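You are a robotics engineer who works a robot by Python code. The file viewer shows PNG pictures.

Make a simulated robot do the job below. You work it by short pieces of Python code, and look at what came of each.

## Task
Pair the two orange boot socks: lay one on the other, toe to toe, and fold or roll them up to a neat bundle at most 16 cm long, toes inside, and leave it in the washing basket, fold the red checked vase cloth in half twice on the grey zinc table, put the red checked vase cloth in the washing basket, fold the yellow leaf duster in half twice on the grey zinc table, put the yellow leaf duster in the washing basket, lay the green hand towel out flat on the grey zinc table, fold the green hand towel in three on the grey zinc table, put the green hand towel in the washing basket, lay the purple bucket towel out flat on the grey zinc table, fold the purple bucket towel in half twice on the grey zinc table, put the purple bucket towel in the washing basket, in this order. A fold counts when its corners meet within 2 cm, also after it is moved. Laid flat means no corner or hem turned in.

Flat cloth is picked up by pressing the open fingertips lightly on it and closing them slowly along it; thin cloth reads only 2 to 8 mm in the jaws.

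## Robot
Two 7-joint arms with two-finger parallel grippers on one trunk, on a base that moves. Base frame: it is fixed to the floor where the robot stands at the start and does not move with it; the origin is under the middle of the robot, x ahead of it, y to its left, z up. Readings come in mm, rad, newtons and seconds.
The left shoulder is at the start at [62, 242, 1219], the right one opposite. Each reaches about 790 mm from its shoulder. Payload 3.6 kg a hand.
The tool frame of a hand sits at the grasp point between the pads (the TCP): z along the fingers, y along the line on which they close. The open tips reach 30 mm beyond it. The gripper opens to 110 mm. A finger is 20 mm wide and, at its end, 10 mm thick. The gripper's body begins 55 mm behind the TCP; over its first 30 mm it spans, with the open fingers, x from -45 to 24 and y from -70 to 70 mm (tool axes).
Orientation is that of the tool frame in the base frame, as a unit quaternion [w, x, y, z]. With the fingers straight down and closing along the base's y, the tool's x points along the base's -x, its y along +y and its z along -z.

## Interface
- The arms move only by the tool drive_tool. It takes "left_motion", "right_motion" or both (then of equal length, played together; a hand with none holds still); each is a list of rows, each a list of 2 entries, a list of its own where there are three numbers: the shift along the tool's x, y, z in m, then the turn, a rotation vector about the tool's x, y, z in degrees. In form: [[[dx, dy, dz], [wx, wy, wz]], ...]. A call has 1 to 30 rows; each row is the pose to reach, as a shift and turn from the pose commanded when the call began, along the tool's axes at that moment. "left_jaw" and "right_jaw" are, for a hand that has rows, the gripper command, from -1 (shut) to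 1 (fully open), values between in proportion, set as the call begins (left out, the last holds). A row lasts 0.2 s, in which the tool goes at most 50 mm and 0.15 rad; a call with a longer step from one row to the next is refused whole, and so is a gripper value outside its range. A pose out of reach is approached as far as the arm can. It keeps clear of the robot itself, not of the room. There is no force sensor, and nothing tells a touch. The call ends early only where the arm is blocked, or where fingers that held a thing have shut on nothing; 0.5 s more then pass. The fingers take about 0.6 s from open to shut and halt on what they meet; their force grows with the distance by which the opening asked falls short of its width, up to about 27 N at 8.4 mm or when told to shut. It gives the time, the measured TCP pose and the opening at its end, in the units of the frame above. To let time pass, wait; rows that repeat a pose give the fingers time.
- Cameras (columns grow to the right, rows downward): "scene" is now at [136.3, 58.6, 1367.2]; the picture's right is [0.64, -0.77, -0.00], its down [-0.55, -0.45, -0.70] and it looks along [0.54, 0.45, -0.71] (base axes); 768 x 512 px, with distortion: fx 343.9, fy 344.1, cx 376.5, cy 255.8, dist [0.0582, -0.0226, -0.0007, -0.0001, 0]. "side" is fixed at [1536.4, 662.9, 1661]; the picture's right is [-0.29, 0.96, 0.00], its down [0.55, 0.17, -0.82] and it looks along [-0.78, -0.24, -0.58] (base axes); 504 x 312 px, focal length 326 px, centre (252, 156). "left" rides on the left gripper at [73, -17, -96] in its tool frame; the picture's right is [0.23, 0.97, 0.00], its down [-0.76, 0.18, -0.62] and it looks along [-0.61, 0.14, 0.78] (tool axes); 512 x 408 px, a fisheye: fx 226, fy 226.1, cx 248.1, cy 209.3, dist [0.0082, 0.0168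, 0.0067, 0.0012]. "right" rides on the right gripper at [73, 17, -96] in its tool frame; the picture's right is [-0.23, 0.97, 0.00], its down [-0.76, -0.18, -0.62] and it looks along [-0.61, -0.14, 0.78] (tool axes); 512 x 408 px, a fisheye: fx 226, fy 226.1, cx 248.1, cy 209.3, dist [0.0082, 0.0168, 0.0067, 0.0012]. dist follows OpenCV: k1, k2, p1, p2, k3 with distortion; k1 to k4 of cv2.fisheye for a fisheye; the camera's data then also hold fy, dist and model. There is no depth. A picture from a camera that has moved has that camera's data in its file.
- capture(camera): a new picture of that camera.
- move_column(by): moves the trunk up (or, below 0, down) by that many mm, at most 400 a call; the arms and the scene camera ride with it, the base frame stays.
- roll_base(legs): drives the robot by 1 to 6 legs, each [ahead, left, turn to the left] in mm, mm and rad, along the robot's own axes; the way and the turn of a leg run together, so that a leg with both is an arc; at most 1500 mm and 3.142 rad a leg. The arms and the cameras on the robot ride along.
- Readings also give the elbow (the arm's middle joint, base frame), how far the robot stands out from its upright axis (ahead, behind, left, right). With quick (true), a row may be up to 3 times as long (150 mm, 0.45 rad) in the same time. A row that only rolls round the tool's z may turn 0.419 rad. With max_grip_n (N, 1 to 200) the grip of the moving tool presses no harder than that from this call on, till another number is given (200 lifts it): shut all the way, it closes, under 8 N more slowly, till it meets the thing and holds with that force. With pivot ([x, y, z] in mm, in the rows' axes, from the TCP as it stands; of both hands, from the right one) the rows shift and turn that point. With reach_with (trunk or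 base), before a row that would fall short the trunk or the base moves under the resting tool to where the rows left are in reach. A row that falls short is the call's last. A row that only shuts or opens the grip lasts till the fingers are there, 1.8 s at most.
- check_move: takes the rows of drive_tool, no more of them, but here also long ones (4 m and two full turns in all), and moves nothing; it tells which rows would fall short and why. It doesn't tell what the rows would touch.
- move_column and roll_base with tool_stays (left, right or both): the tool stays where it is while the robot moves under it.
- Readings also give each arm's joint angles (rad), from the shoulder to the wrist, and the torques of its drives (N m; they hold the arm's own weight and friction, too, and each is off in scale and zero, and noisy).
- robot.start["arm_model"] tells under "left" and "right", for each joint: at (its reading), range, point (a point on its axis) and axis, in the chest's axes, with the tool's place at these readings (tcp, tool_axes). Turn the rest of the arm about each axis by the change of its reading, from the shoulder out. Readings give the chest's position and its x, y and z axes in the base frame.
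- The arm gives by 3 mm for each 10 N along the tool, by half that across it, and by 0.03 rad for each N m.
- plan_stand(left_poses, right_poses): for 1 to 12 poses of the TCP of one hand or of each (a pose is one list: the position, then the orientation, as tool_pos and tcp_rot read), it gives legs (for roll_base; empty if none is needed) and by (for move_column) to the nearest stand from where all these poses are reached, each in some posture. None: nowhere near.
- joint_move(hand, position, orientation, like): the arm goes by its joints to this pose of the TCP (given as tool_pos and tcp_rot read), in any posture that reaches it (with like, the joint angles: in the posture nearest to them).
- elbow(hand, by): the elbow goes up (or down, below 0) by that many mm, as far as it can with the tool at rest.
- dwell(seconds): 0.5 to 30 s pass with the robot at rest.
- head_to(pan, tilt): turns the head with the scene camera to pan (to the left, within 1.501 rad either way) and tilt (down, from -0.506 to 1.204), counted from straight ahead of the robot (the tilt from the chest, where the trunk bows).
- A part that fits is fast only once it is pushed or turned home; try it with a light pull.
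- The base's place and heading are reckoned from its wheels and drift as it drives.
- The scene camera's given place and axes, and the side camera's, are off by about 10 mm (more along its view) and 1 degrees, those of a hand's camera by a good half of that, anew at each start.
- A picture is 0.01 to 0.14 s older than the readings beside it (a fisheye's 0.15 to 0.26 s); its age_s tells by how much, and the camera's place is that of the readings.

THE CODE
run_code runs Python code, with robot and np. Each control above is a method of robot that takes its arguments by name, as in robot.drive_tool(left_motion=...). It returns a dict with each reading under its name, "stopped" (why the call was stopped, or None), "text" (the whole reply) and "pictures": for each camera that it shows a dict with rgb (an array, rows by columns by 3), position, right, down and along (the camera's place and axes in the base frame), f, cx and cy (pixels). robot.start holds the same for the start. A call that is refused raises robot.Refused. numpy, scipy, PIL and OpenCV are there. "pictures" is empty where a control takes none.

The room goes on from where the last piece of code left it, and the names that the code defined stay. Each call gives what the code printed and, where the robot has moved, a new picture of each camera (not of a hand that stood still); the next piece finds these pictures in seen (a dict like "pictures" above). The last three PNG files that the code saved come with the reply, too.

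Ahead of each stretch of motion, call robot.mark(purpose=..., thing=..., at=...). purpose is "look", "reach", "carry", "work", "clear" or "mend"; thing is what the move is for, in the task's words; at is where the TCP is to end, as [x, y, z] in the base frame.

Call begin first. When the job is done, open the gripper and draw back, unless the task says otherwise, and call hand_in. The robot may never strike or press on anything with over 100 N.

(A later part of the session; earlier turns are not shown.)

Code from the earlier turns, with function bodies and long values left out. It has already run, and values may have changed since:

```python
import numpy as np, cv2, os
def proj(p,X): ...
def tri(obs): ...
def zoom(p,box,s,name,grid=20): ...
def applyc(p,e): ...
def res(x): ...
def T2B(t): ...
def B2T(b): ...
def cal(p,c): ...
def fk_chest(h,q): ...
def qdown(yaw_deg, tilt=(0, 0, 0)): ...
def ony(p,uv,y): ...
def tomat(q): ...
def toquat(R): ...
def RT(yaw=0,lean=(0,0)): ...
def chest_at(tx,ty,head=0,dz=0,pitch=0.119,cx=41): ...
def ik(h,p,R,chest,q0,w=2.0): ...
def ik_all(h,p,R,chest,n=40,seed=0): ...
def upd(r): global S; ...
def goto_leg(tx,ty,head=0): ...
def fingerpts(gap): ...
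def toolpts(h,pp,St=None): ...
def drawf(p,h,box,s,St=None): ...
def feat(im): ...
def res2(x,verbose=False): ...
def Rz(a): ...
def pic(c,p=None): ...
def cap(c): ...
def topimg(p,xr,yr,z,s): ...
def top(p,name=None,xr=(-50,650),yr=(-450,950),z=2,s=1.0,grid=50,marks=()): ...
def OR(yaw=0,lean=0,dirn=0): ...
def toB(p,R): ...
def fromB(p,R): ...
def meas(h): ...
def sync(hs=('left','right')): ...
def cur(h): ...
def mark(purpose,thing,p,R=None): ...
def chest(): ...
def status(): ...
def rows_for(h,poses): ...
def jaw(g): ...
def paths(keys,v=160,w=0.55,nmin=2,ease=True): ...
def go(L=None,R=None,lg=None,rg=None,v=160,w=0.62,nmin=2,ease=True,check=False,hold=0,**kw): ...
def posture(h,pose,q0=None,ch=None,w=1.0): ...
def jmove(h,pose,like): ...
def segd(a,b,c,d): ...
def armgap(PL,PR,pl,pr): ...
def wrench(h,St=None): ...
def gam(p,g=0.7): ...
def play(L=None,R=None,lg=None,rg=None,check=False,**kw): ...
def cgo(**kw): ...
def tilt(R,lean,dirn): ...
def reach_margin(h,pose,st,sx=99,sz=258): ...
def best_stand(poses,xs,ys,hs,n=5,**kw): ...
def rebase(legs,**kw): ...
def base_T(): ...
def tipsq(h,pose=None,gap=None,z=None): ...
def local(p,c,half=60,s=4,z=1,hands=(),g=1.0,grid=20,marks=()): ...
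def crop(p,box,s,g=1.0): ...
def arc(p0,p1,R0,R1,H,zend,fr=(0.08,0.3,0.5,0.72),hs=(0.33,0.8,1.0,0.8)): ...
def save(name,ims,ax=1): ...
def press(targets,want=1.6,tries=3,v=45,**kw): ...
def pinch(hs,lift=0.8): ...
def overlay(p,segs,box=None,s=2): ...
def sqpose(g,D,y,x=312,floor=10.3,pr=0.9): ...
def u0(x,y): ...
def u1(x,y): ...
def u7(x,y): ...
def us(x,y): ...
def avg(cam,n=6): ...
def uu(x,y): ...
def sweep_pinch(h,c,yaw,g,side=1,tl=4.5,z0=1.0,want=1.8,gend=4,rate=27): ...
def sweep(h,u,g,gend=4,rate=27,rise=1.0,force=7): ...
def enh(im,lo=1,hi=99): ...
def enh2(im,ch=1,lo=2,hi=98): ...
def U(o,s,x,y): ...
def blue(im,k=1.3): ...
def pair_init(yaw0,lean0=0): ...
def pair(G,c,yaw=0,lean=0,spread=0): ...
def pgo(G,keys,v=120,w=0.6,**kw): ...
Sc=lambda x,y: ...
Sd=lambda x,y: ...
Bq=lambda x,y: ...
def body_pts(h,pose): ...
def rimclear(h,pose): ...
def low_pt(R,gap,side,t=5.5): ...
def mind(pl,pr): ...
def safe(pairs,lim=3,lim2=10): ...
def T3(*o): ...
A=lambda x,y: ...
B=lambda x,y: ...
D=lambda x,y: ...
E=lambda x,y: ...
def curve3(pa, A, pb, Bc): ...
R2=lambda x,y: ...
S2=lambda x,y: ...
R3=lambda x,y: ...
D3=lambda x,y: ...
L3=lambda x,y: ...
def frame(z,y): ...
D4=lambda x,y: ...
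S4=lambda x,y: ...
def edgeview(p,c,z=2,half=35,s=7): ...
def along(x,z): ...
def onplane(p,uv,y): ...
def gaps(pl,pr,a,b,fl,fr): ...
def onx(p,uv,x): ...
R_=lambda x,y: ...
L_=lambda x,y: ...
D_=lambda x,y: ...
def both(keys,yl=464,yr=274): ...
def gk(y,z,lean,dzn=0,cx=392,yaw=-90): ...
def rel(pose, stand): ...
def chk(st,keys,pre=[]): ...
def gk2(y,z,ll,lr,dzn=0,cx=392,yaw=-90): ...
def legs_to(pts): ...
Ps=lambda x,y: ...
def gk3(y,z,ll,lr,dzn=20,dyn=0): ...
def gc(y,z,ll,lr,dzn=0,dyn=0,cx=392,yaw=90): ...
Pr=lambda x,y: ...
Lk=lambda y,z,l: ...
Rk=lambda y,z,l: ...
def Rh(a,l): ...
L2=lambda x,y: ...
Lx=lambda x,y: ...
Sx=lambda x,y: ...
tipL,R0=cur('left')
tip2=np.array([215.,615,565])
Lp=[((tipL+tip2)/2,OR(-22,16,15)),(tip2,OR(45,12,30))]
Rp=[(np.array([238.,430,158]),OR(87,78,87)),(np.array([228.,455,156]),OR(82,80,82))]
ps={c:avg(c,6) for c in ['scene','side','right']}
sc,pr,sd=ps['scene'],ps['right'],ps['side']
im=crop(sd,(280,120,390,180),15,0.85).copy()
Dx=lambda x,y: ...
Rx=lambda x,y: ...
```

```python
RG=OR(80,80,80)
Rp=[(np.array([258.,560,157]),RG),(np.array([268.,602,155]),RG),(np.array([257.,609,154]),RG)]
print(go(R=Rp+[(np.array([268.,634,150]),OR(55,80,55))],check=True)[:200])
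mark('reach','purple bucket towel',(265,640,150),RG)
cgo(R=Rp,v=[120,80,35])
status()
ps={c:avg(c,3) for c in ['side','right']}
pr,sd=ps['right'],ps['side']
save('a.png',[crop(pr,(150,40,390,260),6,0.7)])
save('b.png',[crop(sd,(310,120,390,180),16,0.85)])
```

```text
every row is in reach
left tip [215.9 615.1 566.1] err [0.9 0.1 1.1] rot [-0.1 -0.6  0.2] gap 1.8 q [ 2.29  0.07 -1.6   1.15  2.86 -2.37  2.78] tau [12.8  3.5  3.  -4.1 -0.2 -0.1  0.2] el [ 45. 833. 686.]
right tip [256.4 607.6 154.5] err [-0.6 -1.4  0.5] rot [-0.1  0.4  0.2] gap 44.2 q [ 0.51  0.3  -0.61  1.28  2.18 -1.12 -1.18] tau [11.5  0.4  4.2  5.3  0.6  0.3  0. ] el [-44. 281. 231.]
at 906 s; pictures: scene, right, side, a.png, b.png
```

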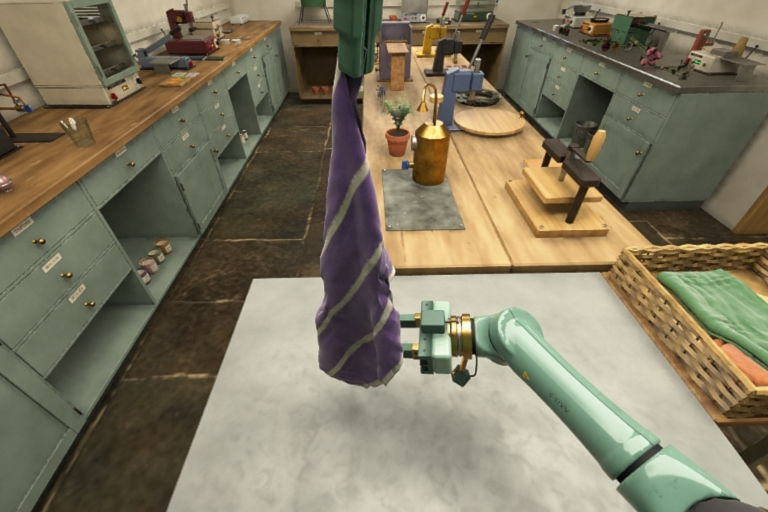

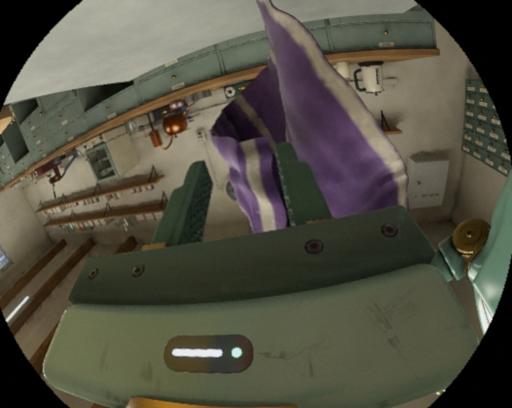

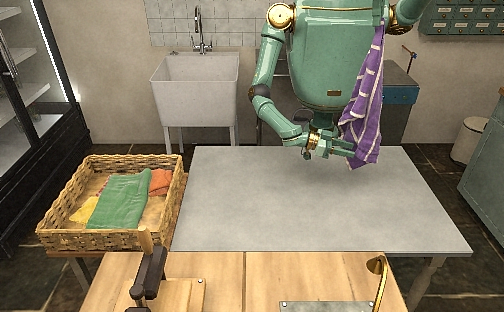

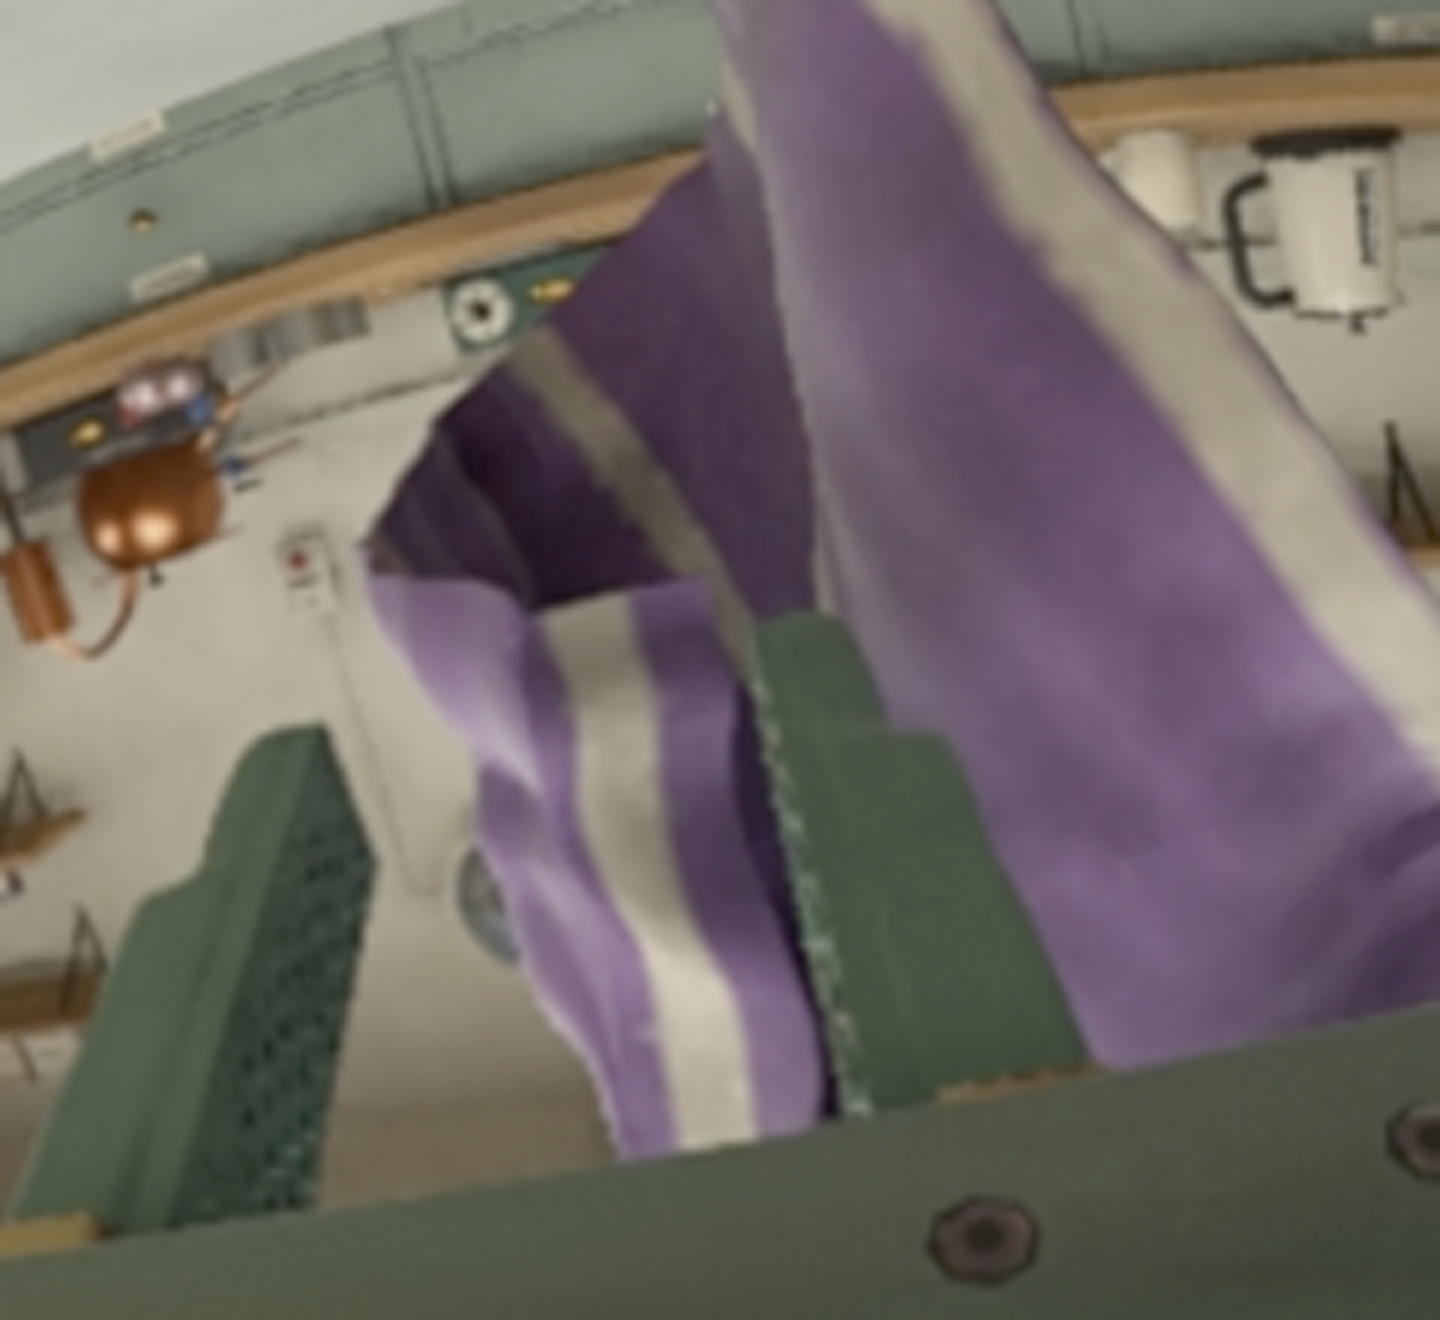

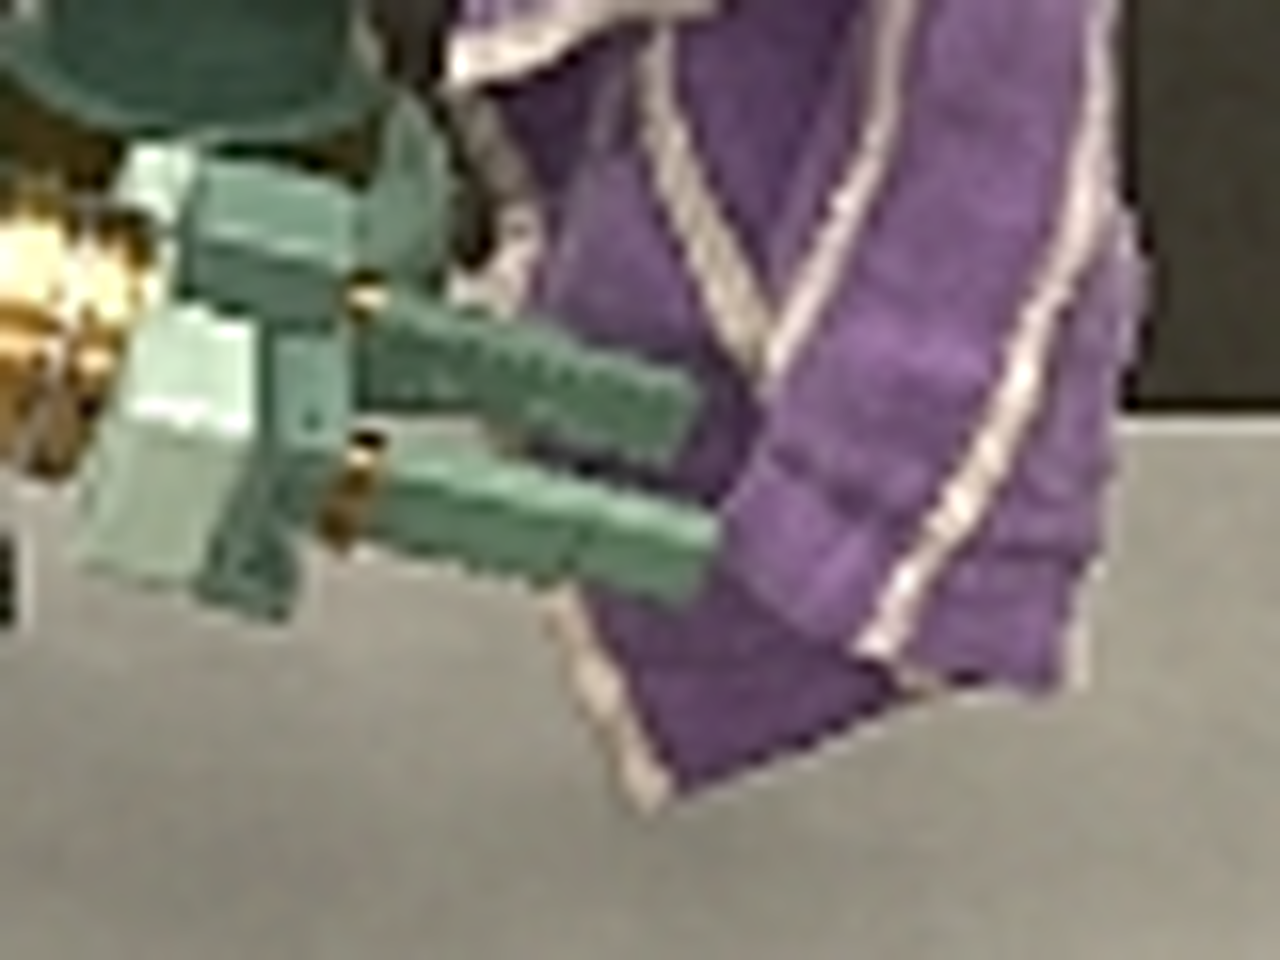

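```python
E1=np.array([241.,625,153])
def ap(th,d,lat=19,dz=0):
    a=np.radians(th); R=OR(th,80,th); v=np.array([np.sin(a),-np.cos(a),0])
    return (E1+d*R[:,2]+lat*v+[0,0,dz],R)
Rp=[ap(79,6),ap(68,22),ap(58,34)]
print([p[0].round() for p in Rp])
cgo(R=Rp,v=45,w=0.3)
status()
ps={c:avg(c,3) for c in ['side','right']}
pr,sd=ps['right'],ps['side']
save('a.png',[crop(pr,(150,40,390,260),6,0.7)])
save('b.png',[crop(sd,(320,120,400,180),16,0.85)])
```

```text
[array([261., 627., 152.]), array([267., 638., 149.]), array([275., 643., 147.])]
left tip [215.9 615.2 566.1] err [0.9 0.2 1.1] rot [-0.1 -0.6  0.2] gap 1.8 q [ 2.29  0.07 -1.6   1.15  2.86 -2.37  2.78] tau [12.6  3.4  3.6 -3.7 -0.2 -0.1  0.1] el [ 45. 833. 686.]
right tip [273.8 642.1 147.2] err [-1.  -1.3  0.1] rot [-0.3  0.2  0.3] gap 44.2 q [ 0.37  0.26 -0.69  1.48  1.62 -0.51 -0.99] tau [ 9.4 -2.   3.7  5.6  0.2  0.5 -0.1] el [-81. 298. 209.]
at 909 s; pictures: scene, right, side, a.png, b.png
```

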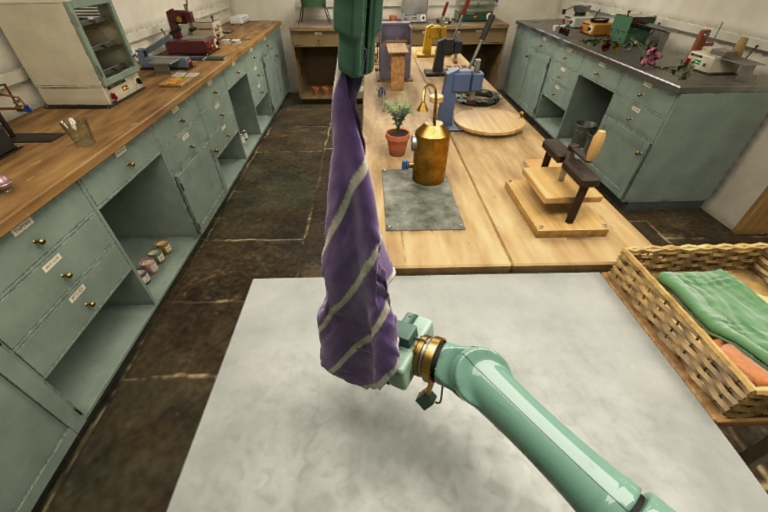

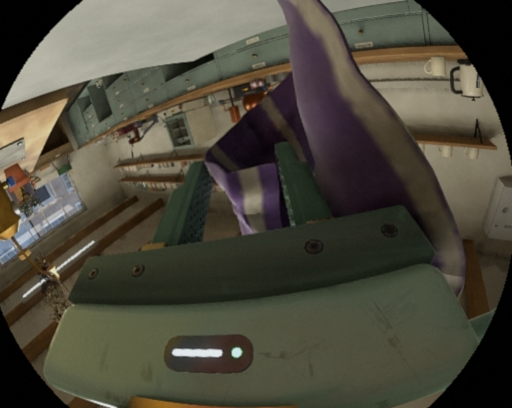

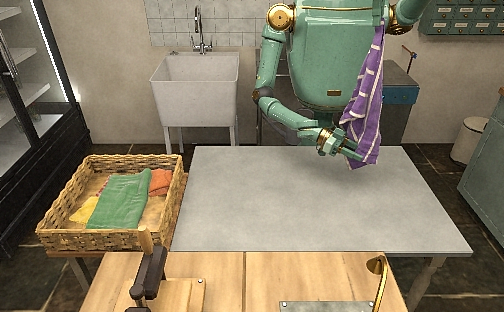

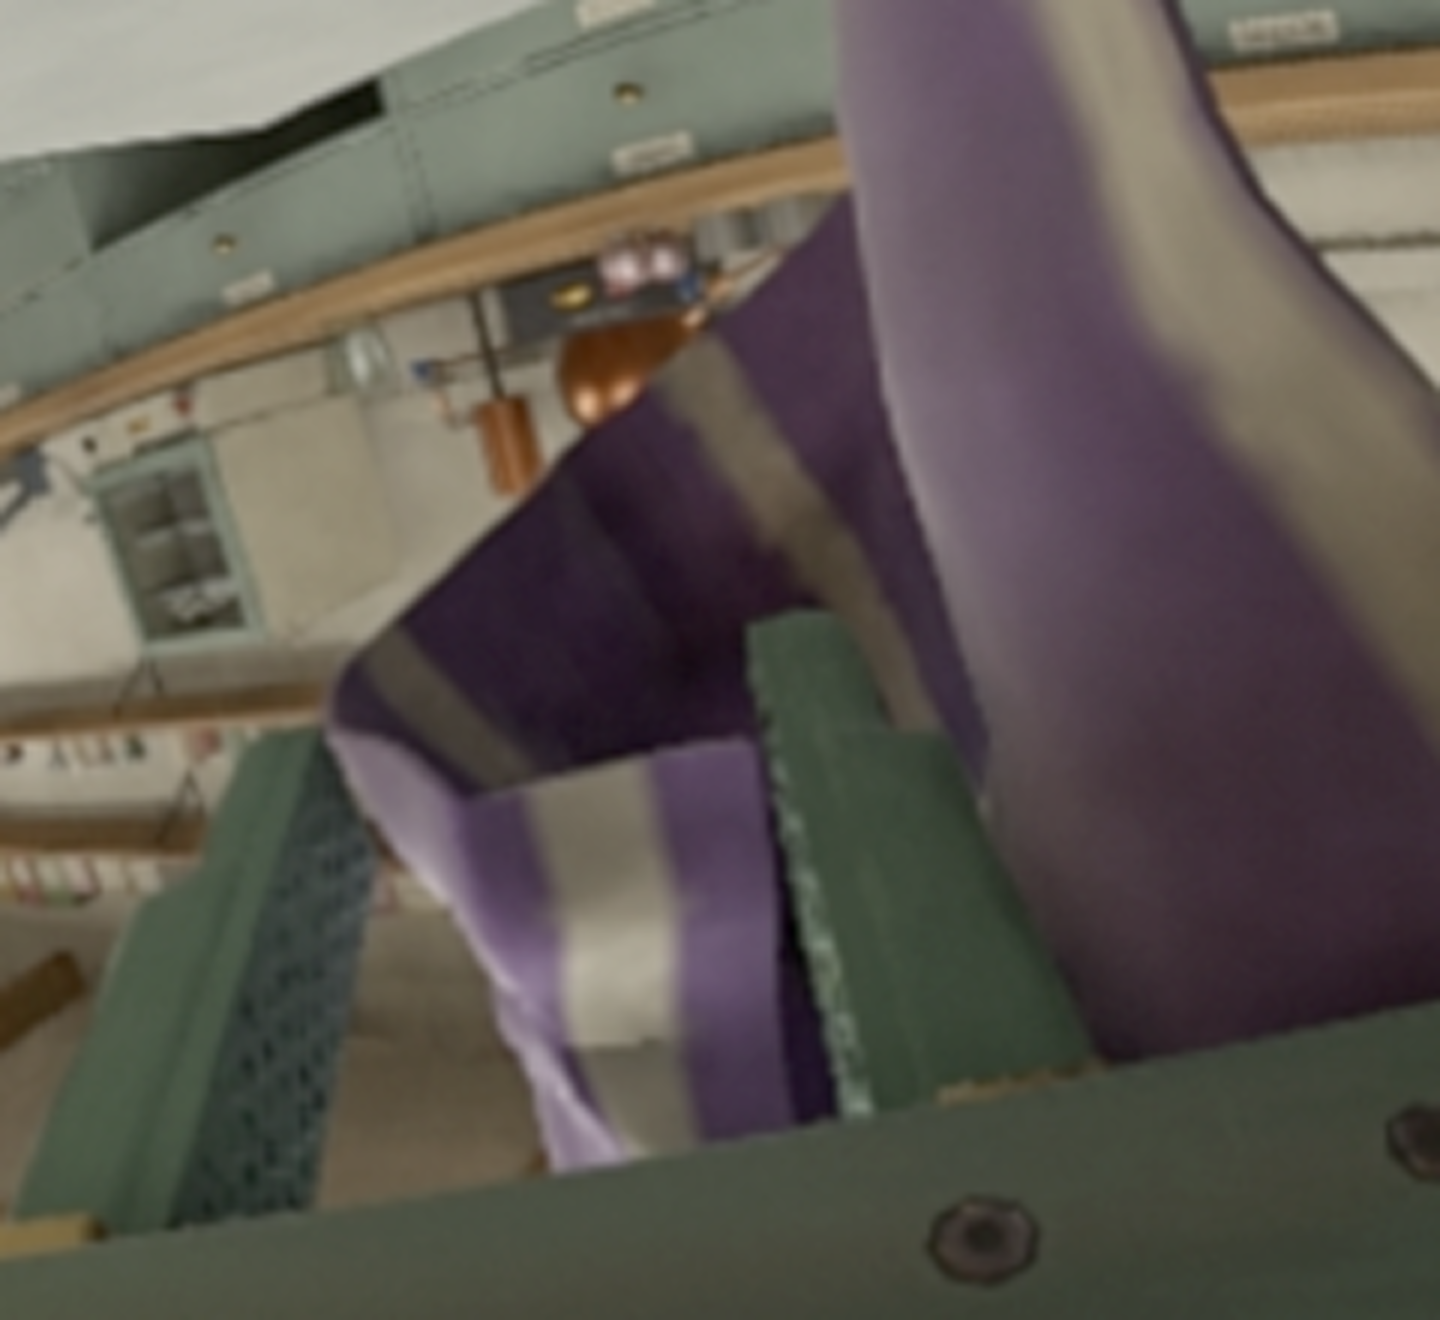

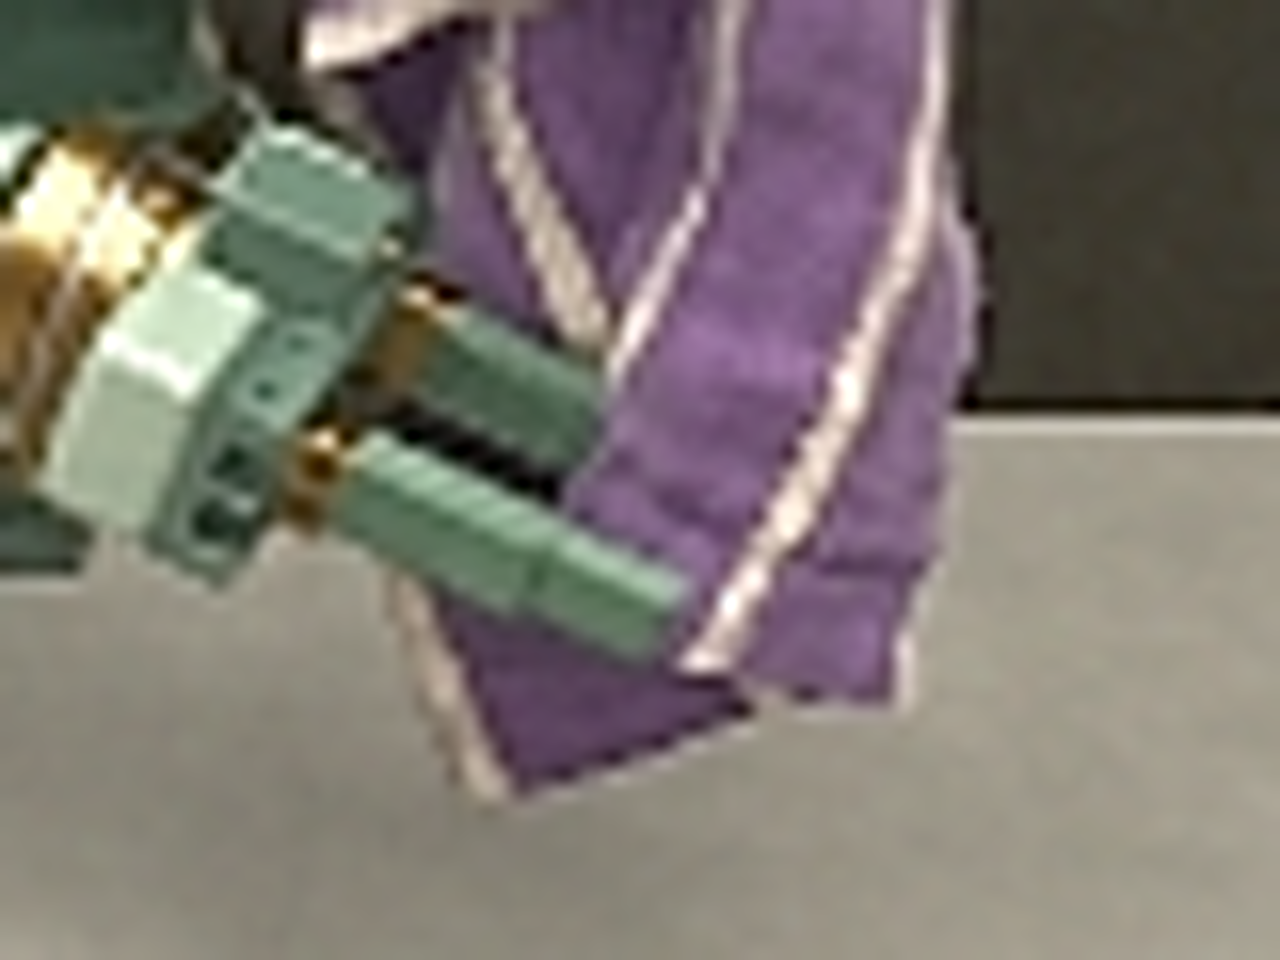

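```python
cgo(R=[ap(58,33,24,-1),ap(58,20,31,-2)],v=22)
ps={c:avg(c,3) for c in ['side','right']}
pr,sd=ps['right'],ps['side']
save('a.png',[crop(pr,(150,40,390,260),6,0.7)])
save('b.png',[crop(sd,(320,120,400,180),16,0.85)])
```

```text
at 910 s; pictures: scene, right, side, a.png, b.png
```

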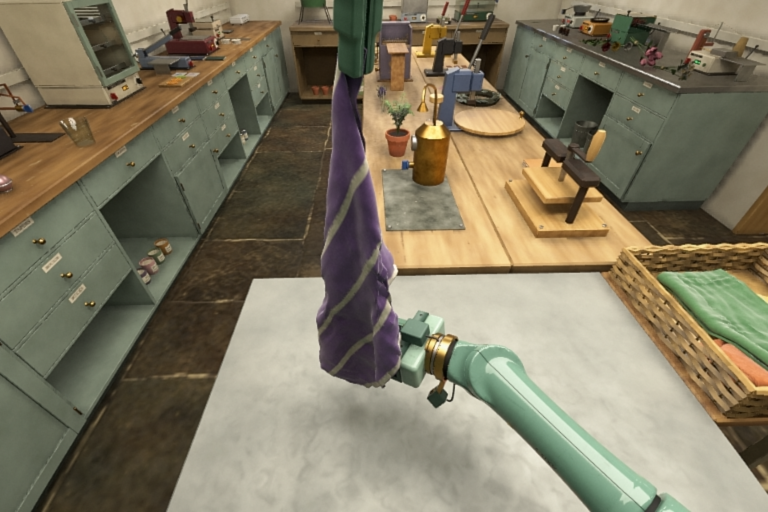

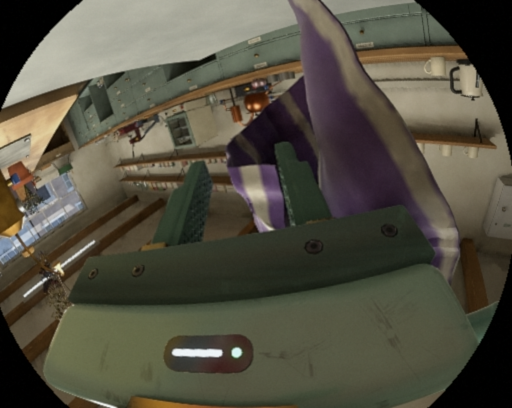

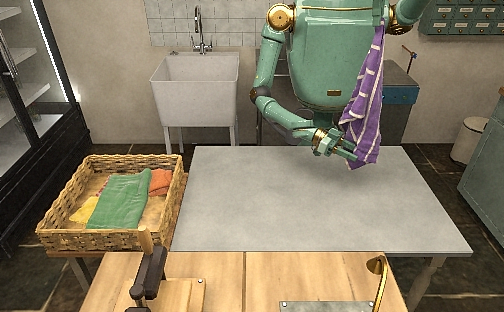

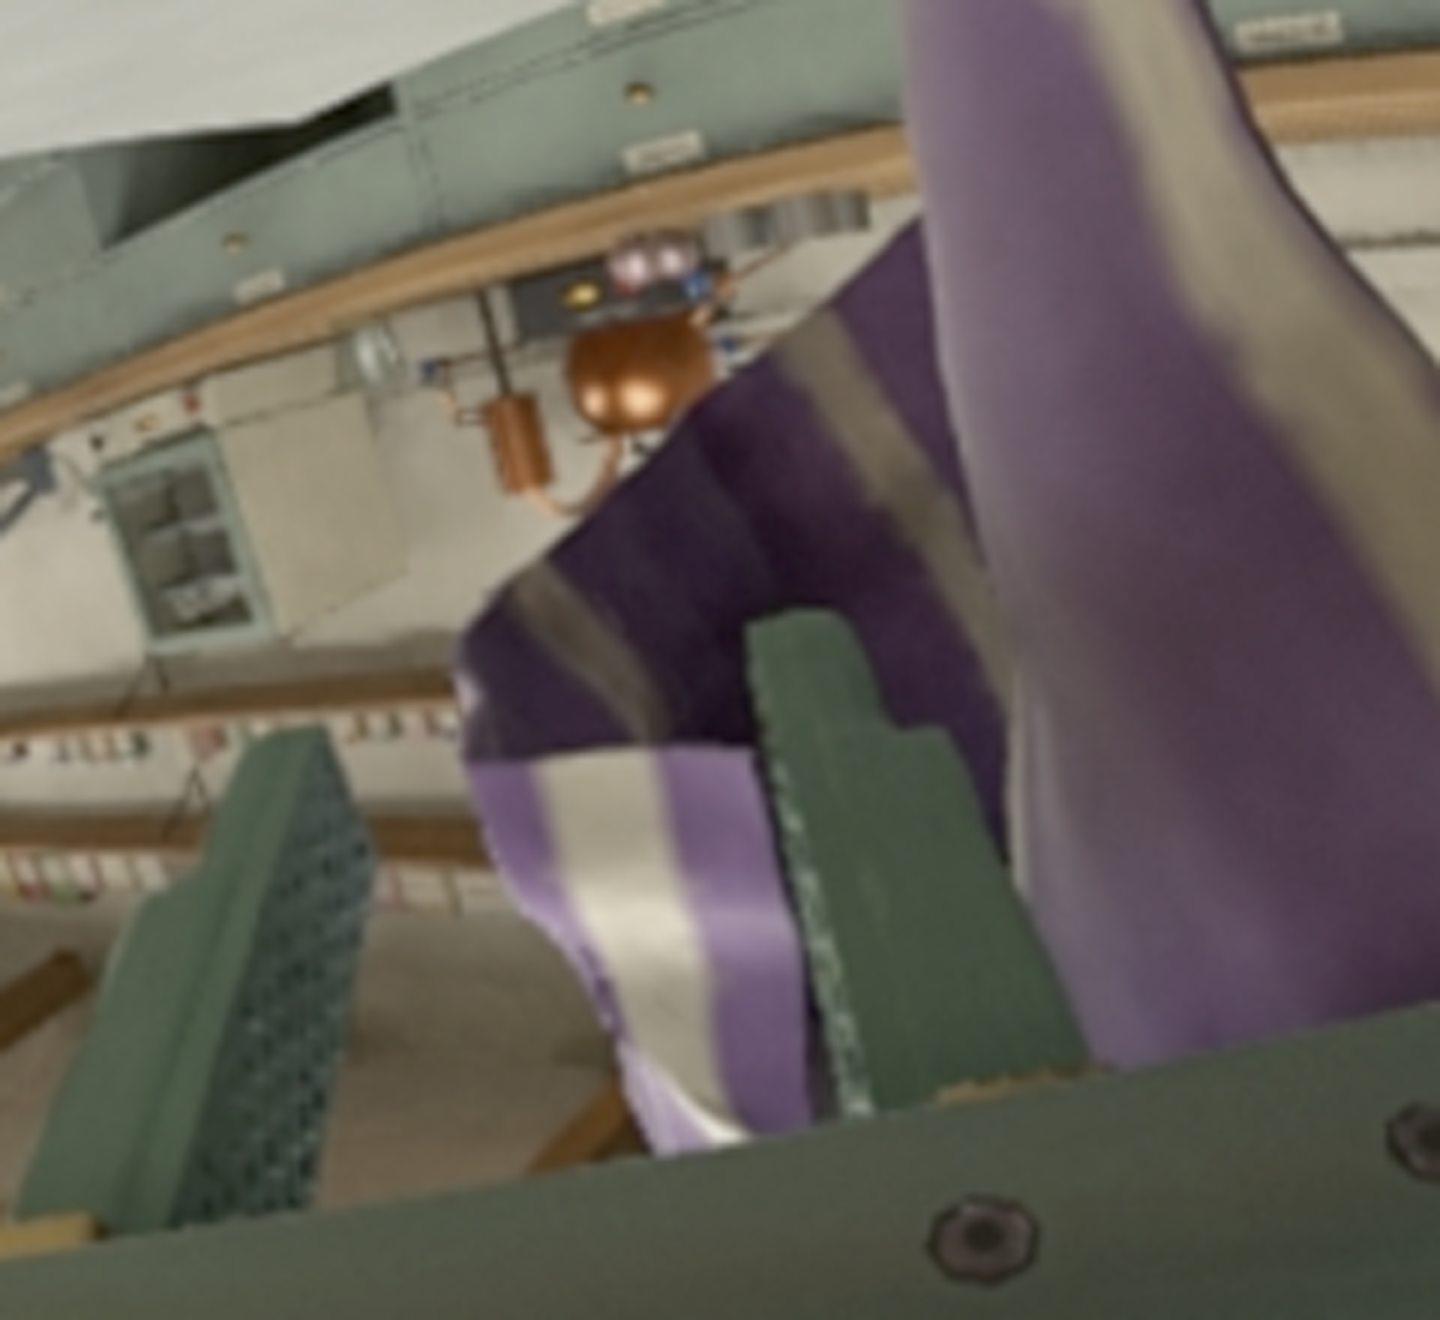

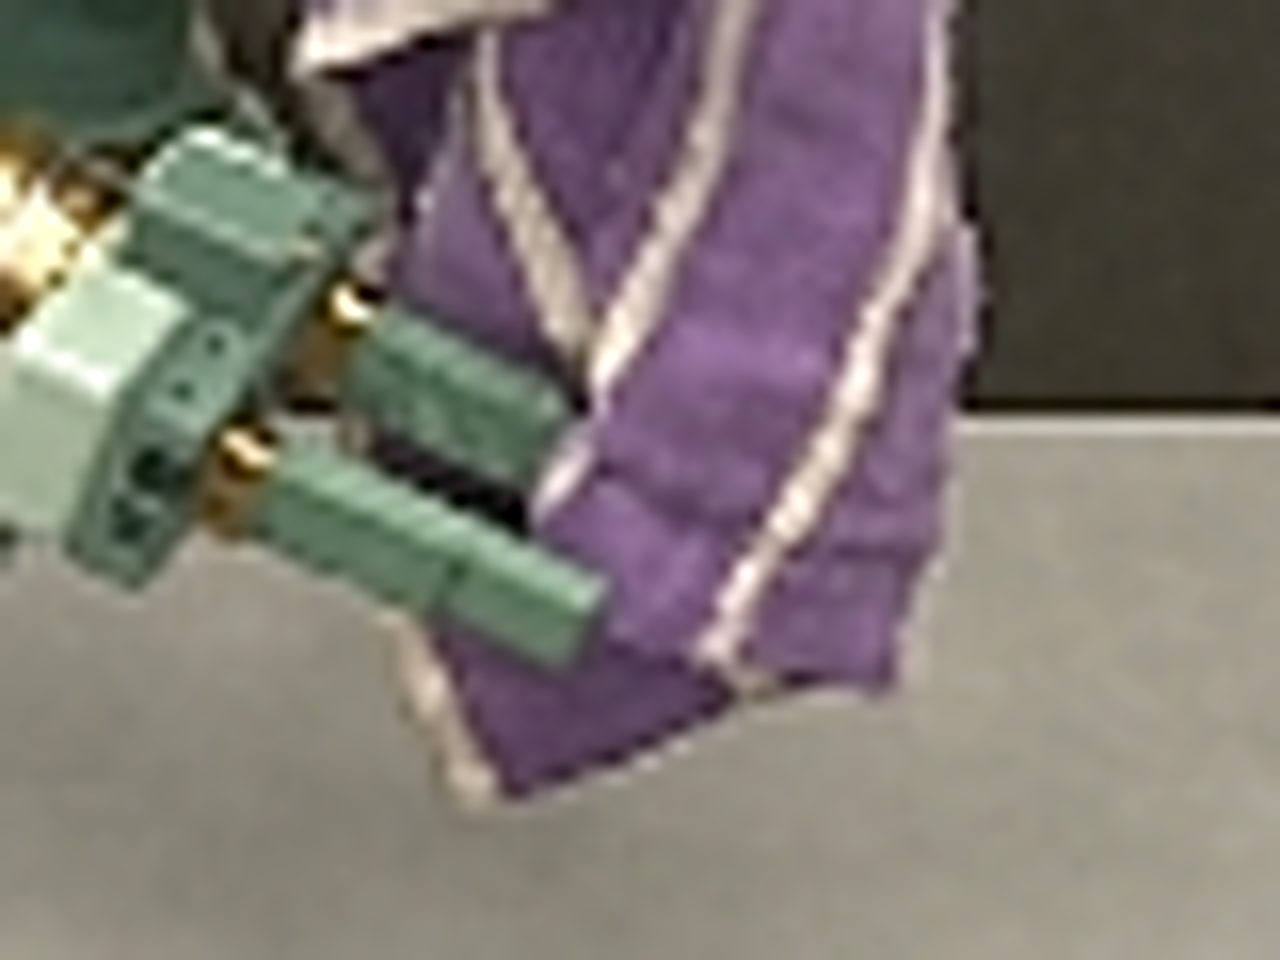

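```python
p,R=cur('right')
a=np.radians(58); u=R[:,2]; v=np.array([np.sin(a),-np.cos(a),0])
piv=p-30*u-22*v      # where the edge touches the near pad
piv2=piv-17*u+5*v
R2_=OR(46,80,46); a=np.radians(46); v2=np.array([np.sin(a),-np.cos(a),0])
tgt=(piv2+30*R2_[:,2]+22*v2,R2_)
cgo(R=[tgt],v=30,w=0.25)
ps={c:avg(c,3) for c in ['side','right']}
pr,sd=ps['right'],ps['side']
status()
save('a.png',[crop(pr,(150,40,390,260),6,0.7)])
save('b.png',[crop(sd,(320,120,400,180),16,0.85)])
```

```text
left tip [215.9 615.2 566.1] err [0.9 0.2 1.1] rot [-0.1 -0.6  0.2] gap 1.8 q [ 2.29  0.07 -1.6   1.15  2.86 -2.37  2.78] tau [13.   3.6  3.2 -3.8 -0.2 -0.1  0.1] el [ 45. 833. 686.]
right tip [274.5 599.2 150.3] err [-0.7 -1.8 -0.2] rot [-0.3  0.5  0.3] gap 44.2 q [ 0.22  0.26 -0.57  1.65  1.15 -0.41 -0.63] tau [ 8.1 -1.6  3.   5.6 -0.1  0.8 -0.1] el [-124.  294.  195.]
at 912 s; pictures: scene, right, side, a.png, b.png
```

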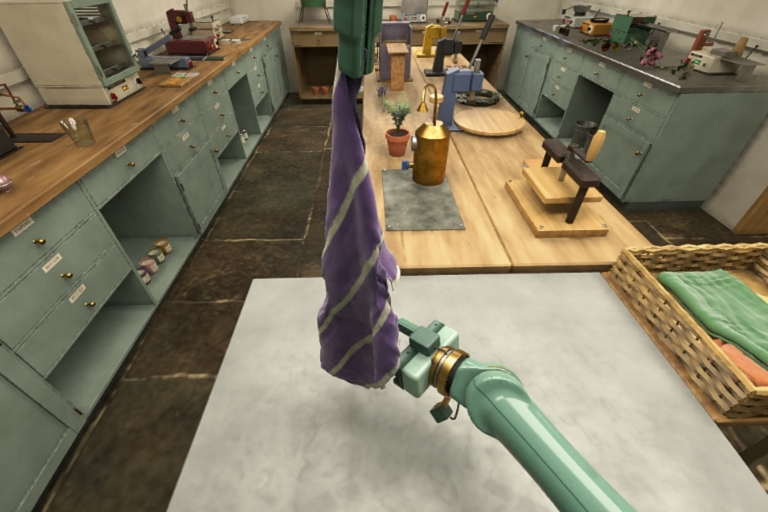

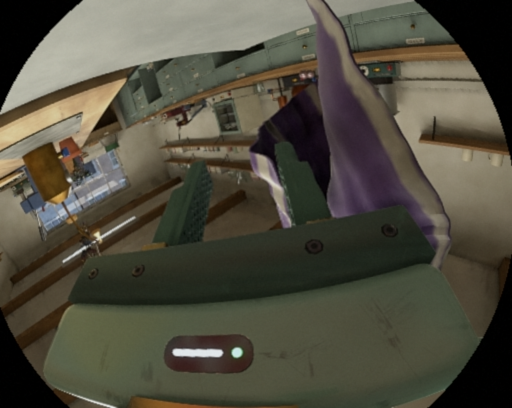

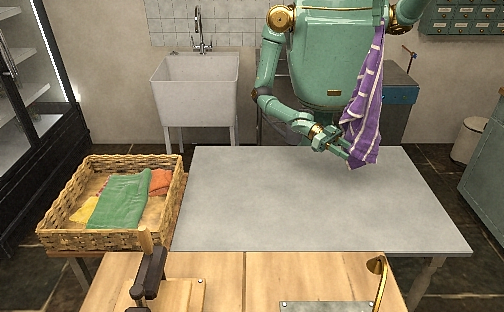

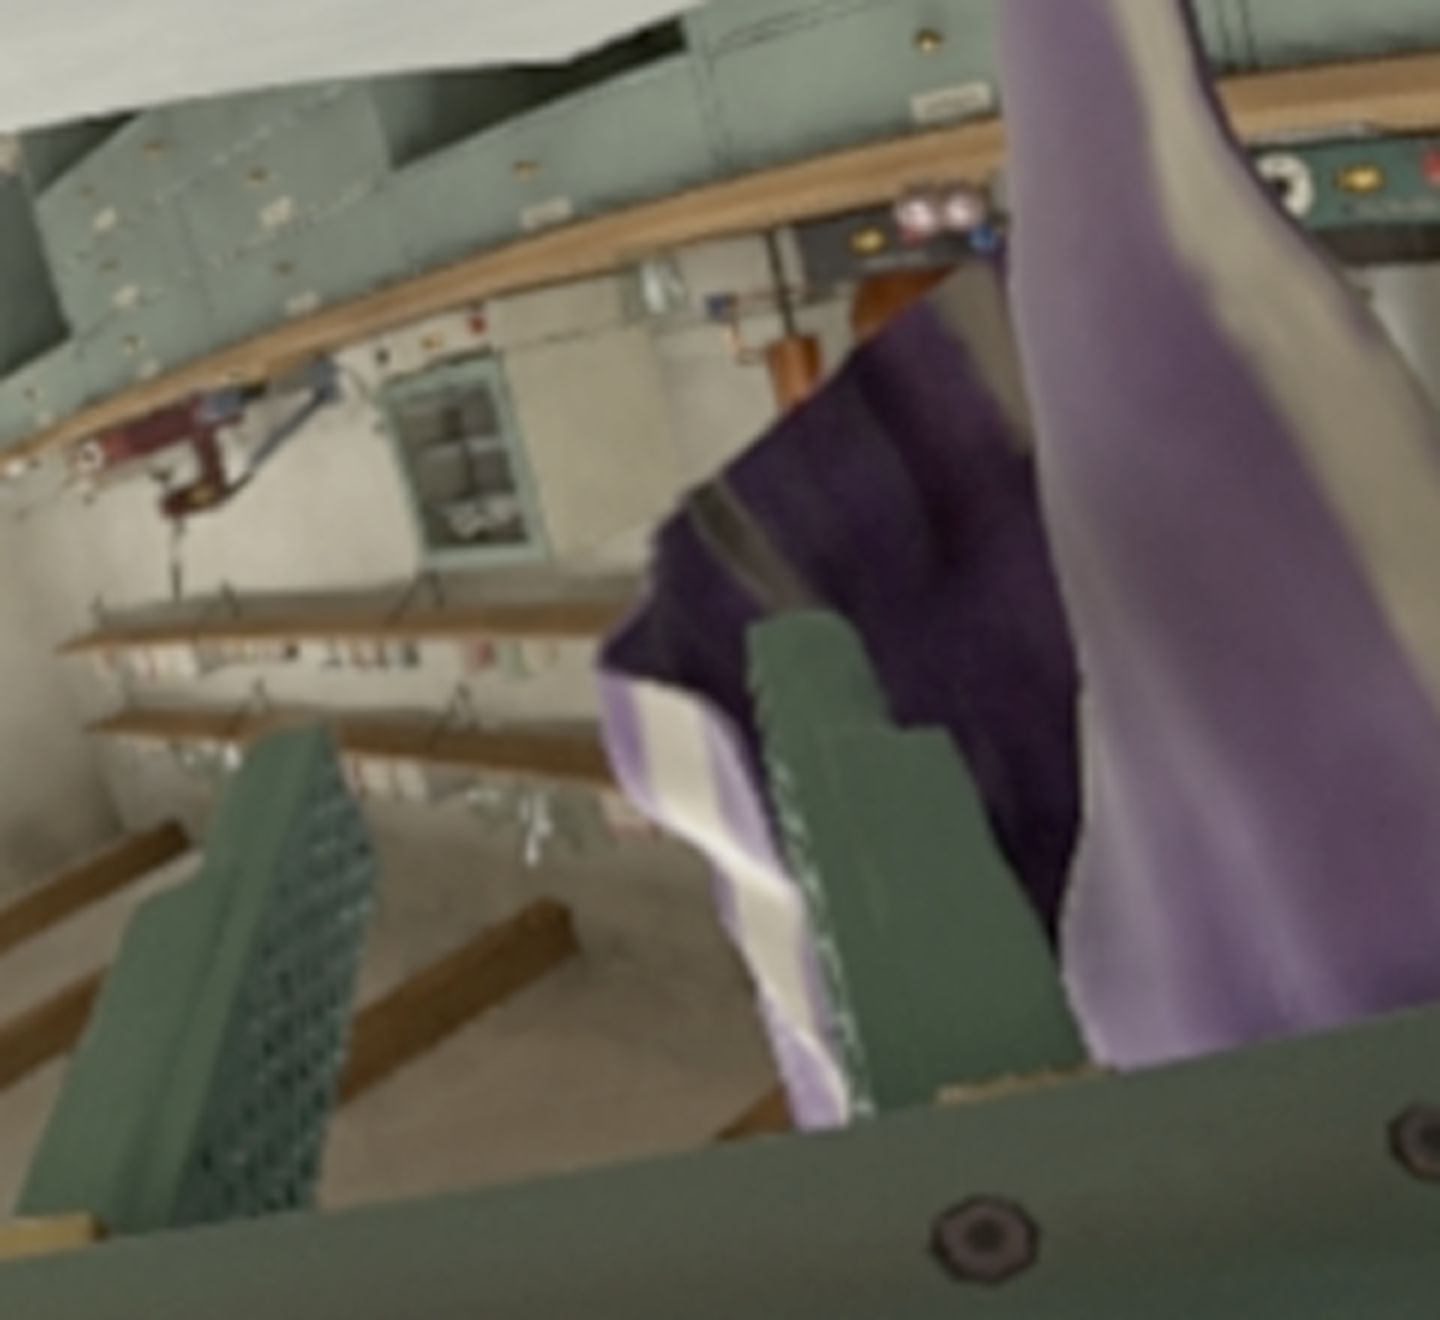

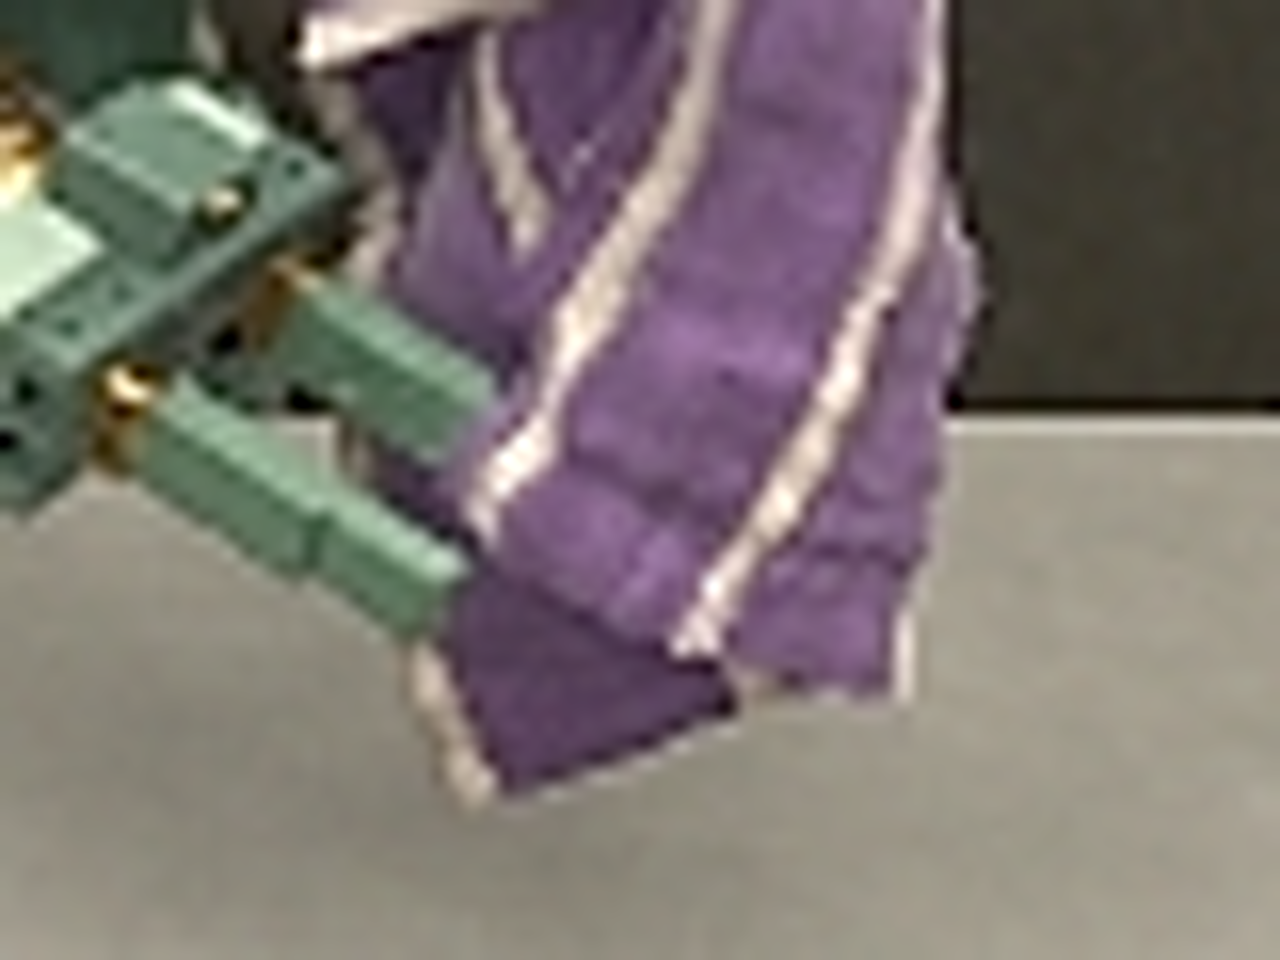

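```python
p,R=cur('right')
play(R=[(p-3*v2,R),(p-6*v2,R)],rg=0,max_grip_n=22)
status()
ps={c:avg(c,3) for c in ['side','right']}
pr,sd=ps['right'],ps['side']
save('a.png',[crop(pr,(170,70,350,260),6,0.7)])
save('b.png',[crop(sd,(320,120,400,180),16,0.85)])
```

```text
left tip [215.9 615.1 566.1] err [0.9 0.1 1.1] rot [-0.1 -0.6  0.2] gap 1.8 q [ 2.29  0.07 -1.6   1.15  2.86 -2.37  2.78] tau [13.   3.5  3.5 -3.8 -0.2 -0.   0.1] el [ 45. 833. 686.]
right tip [270.7 603.5 150.4] err [-0.2 -1.6 -0.1] rot [-0.3  0.3  0.3] gap 1.8 q [ 0.21  0.25 -0.57  1.65  1.12 -0.41 -0.63] tau [ 8.6 -0.8  2.4  5.6  0.1  0.7 -0. ] el [-128.  298.  193.]
at 914 s; pictures: scene, right, side, a.png, b.png
```

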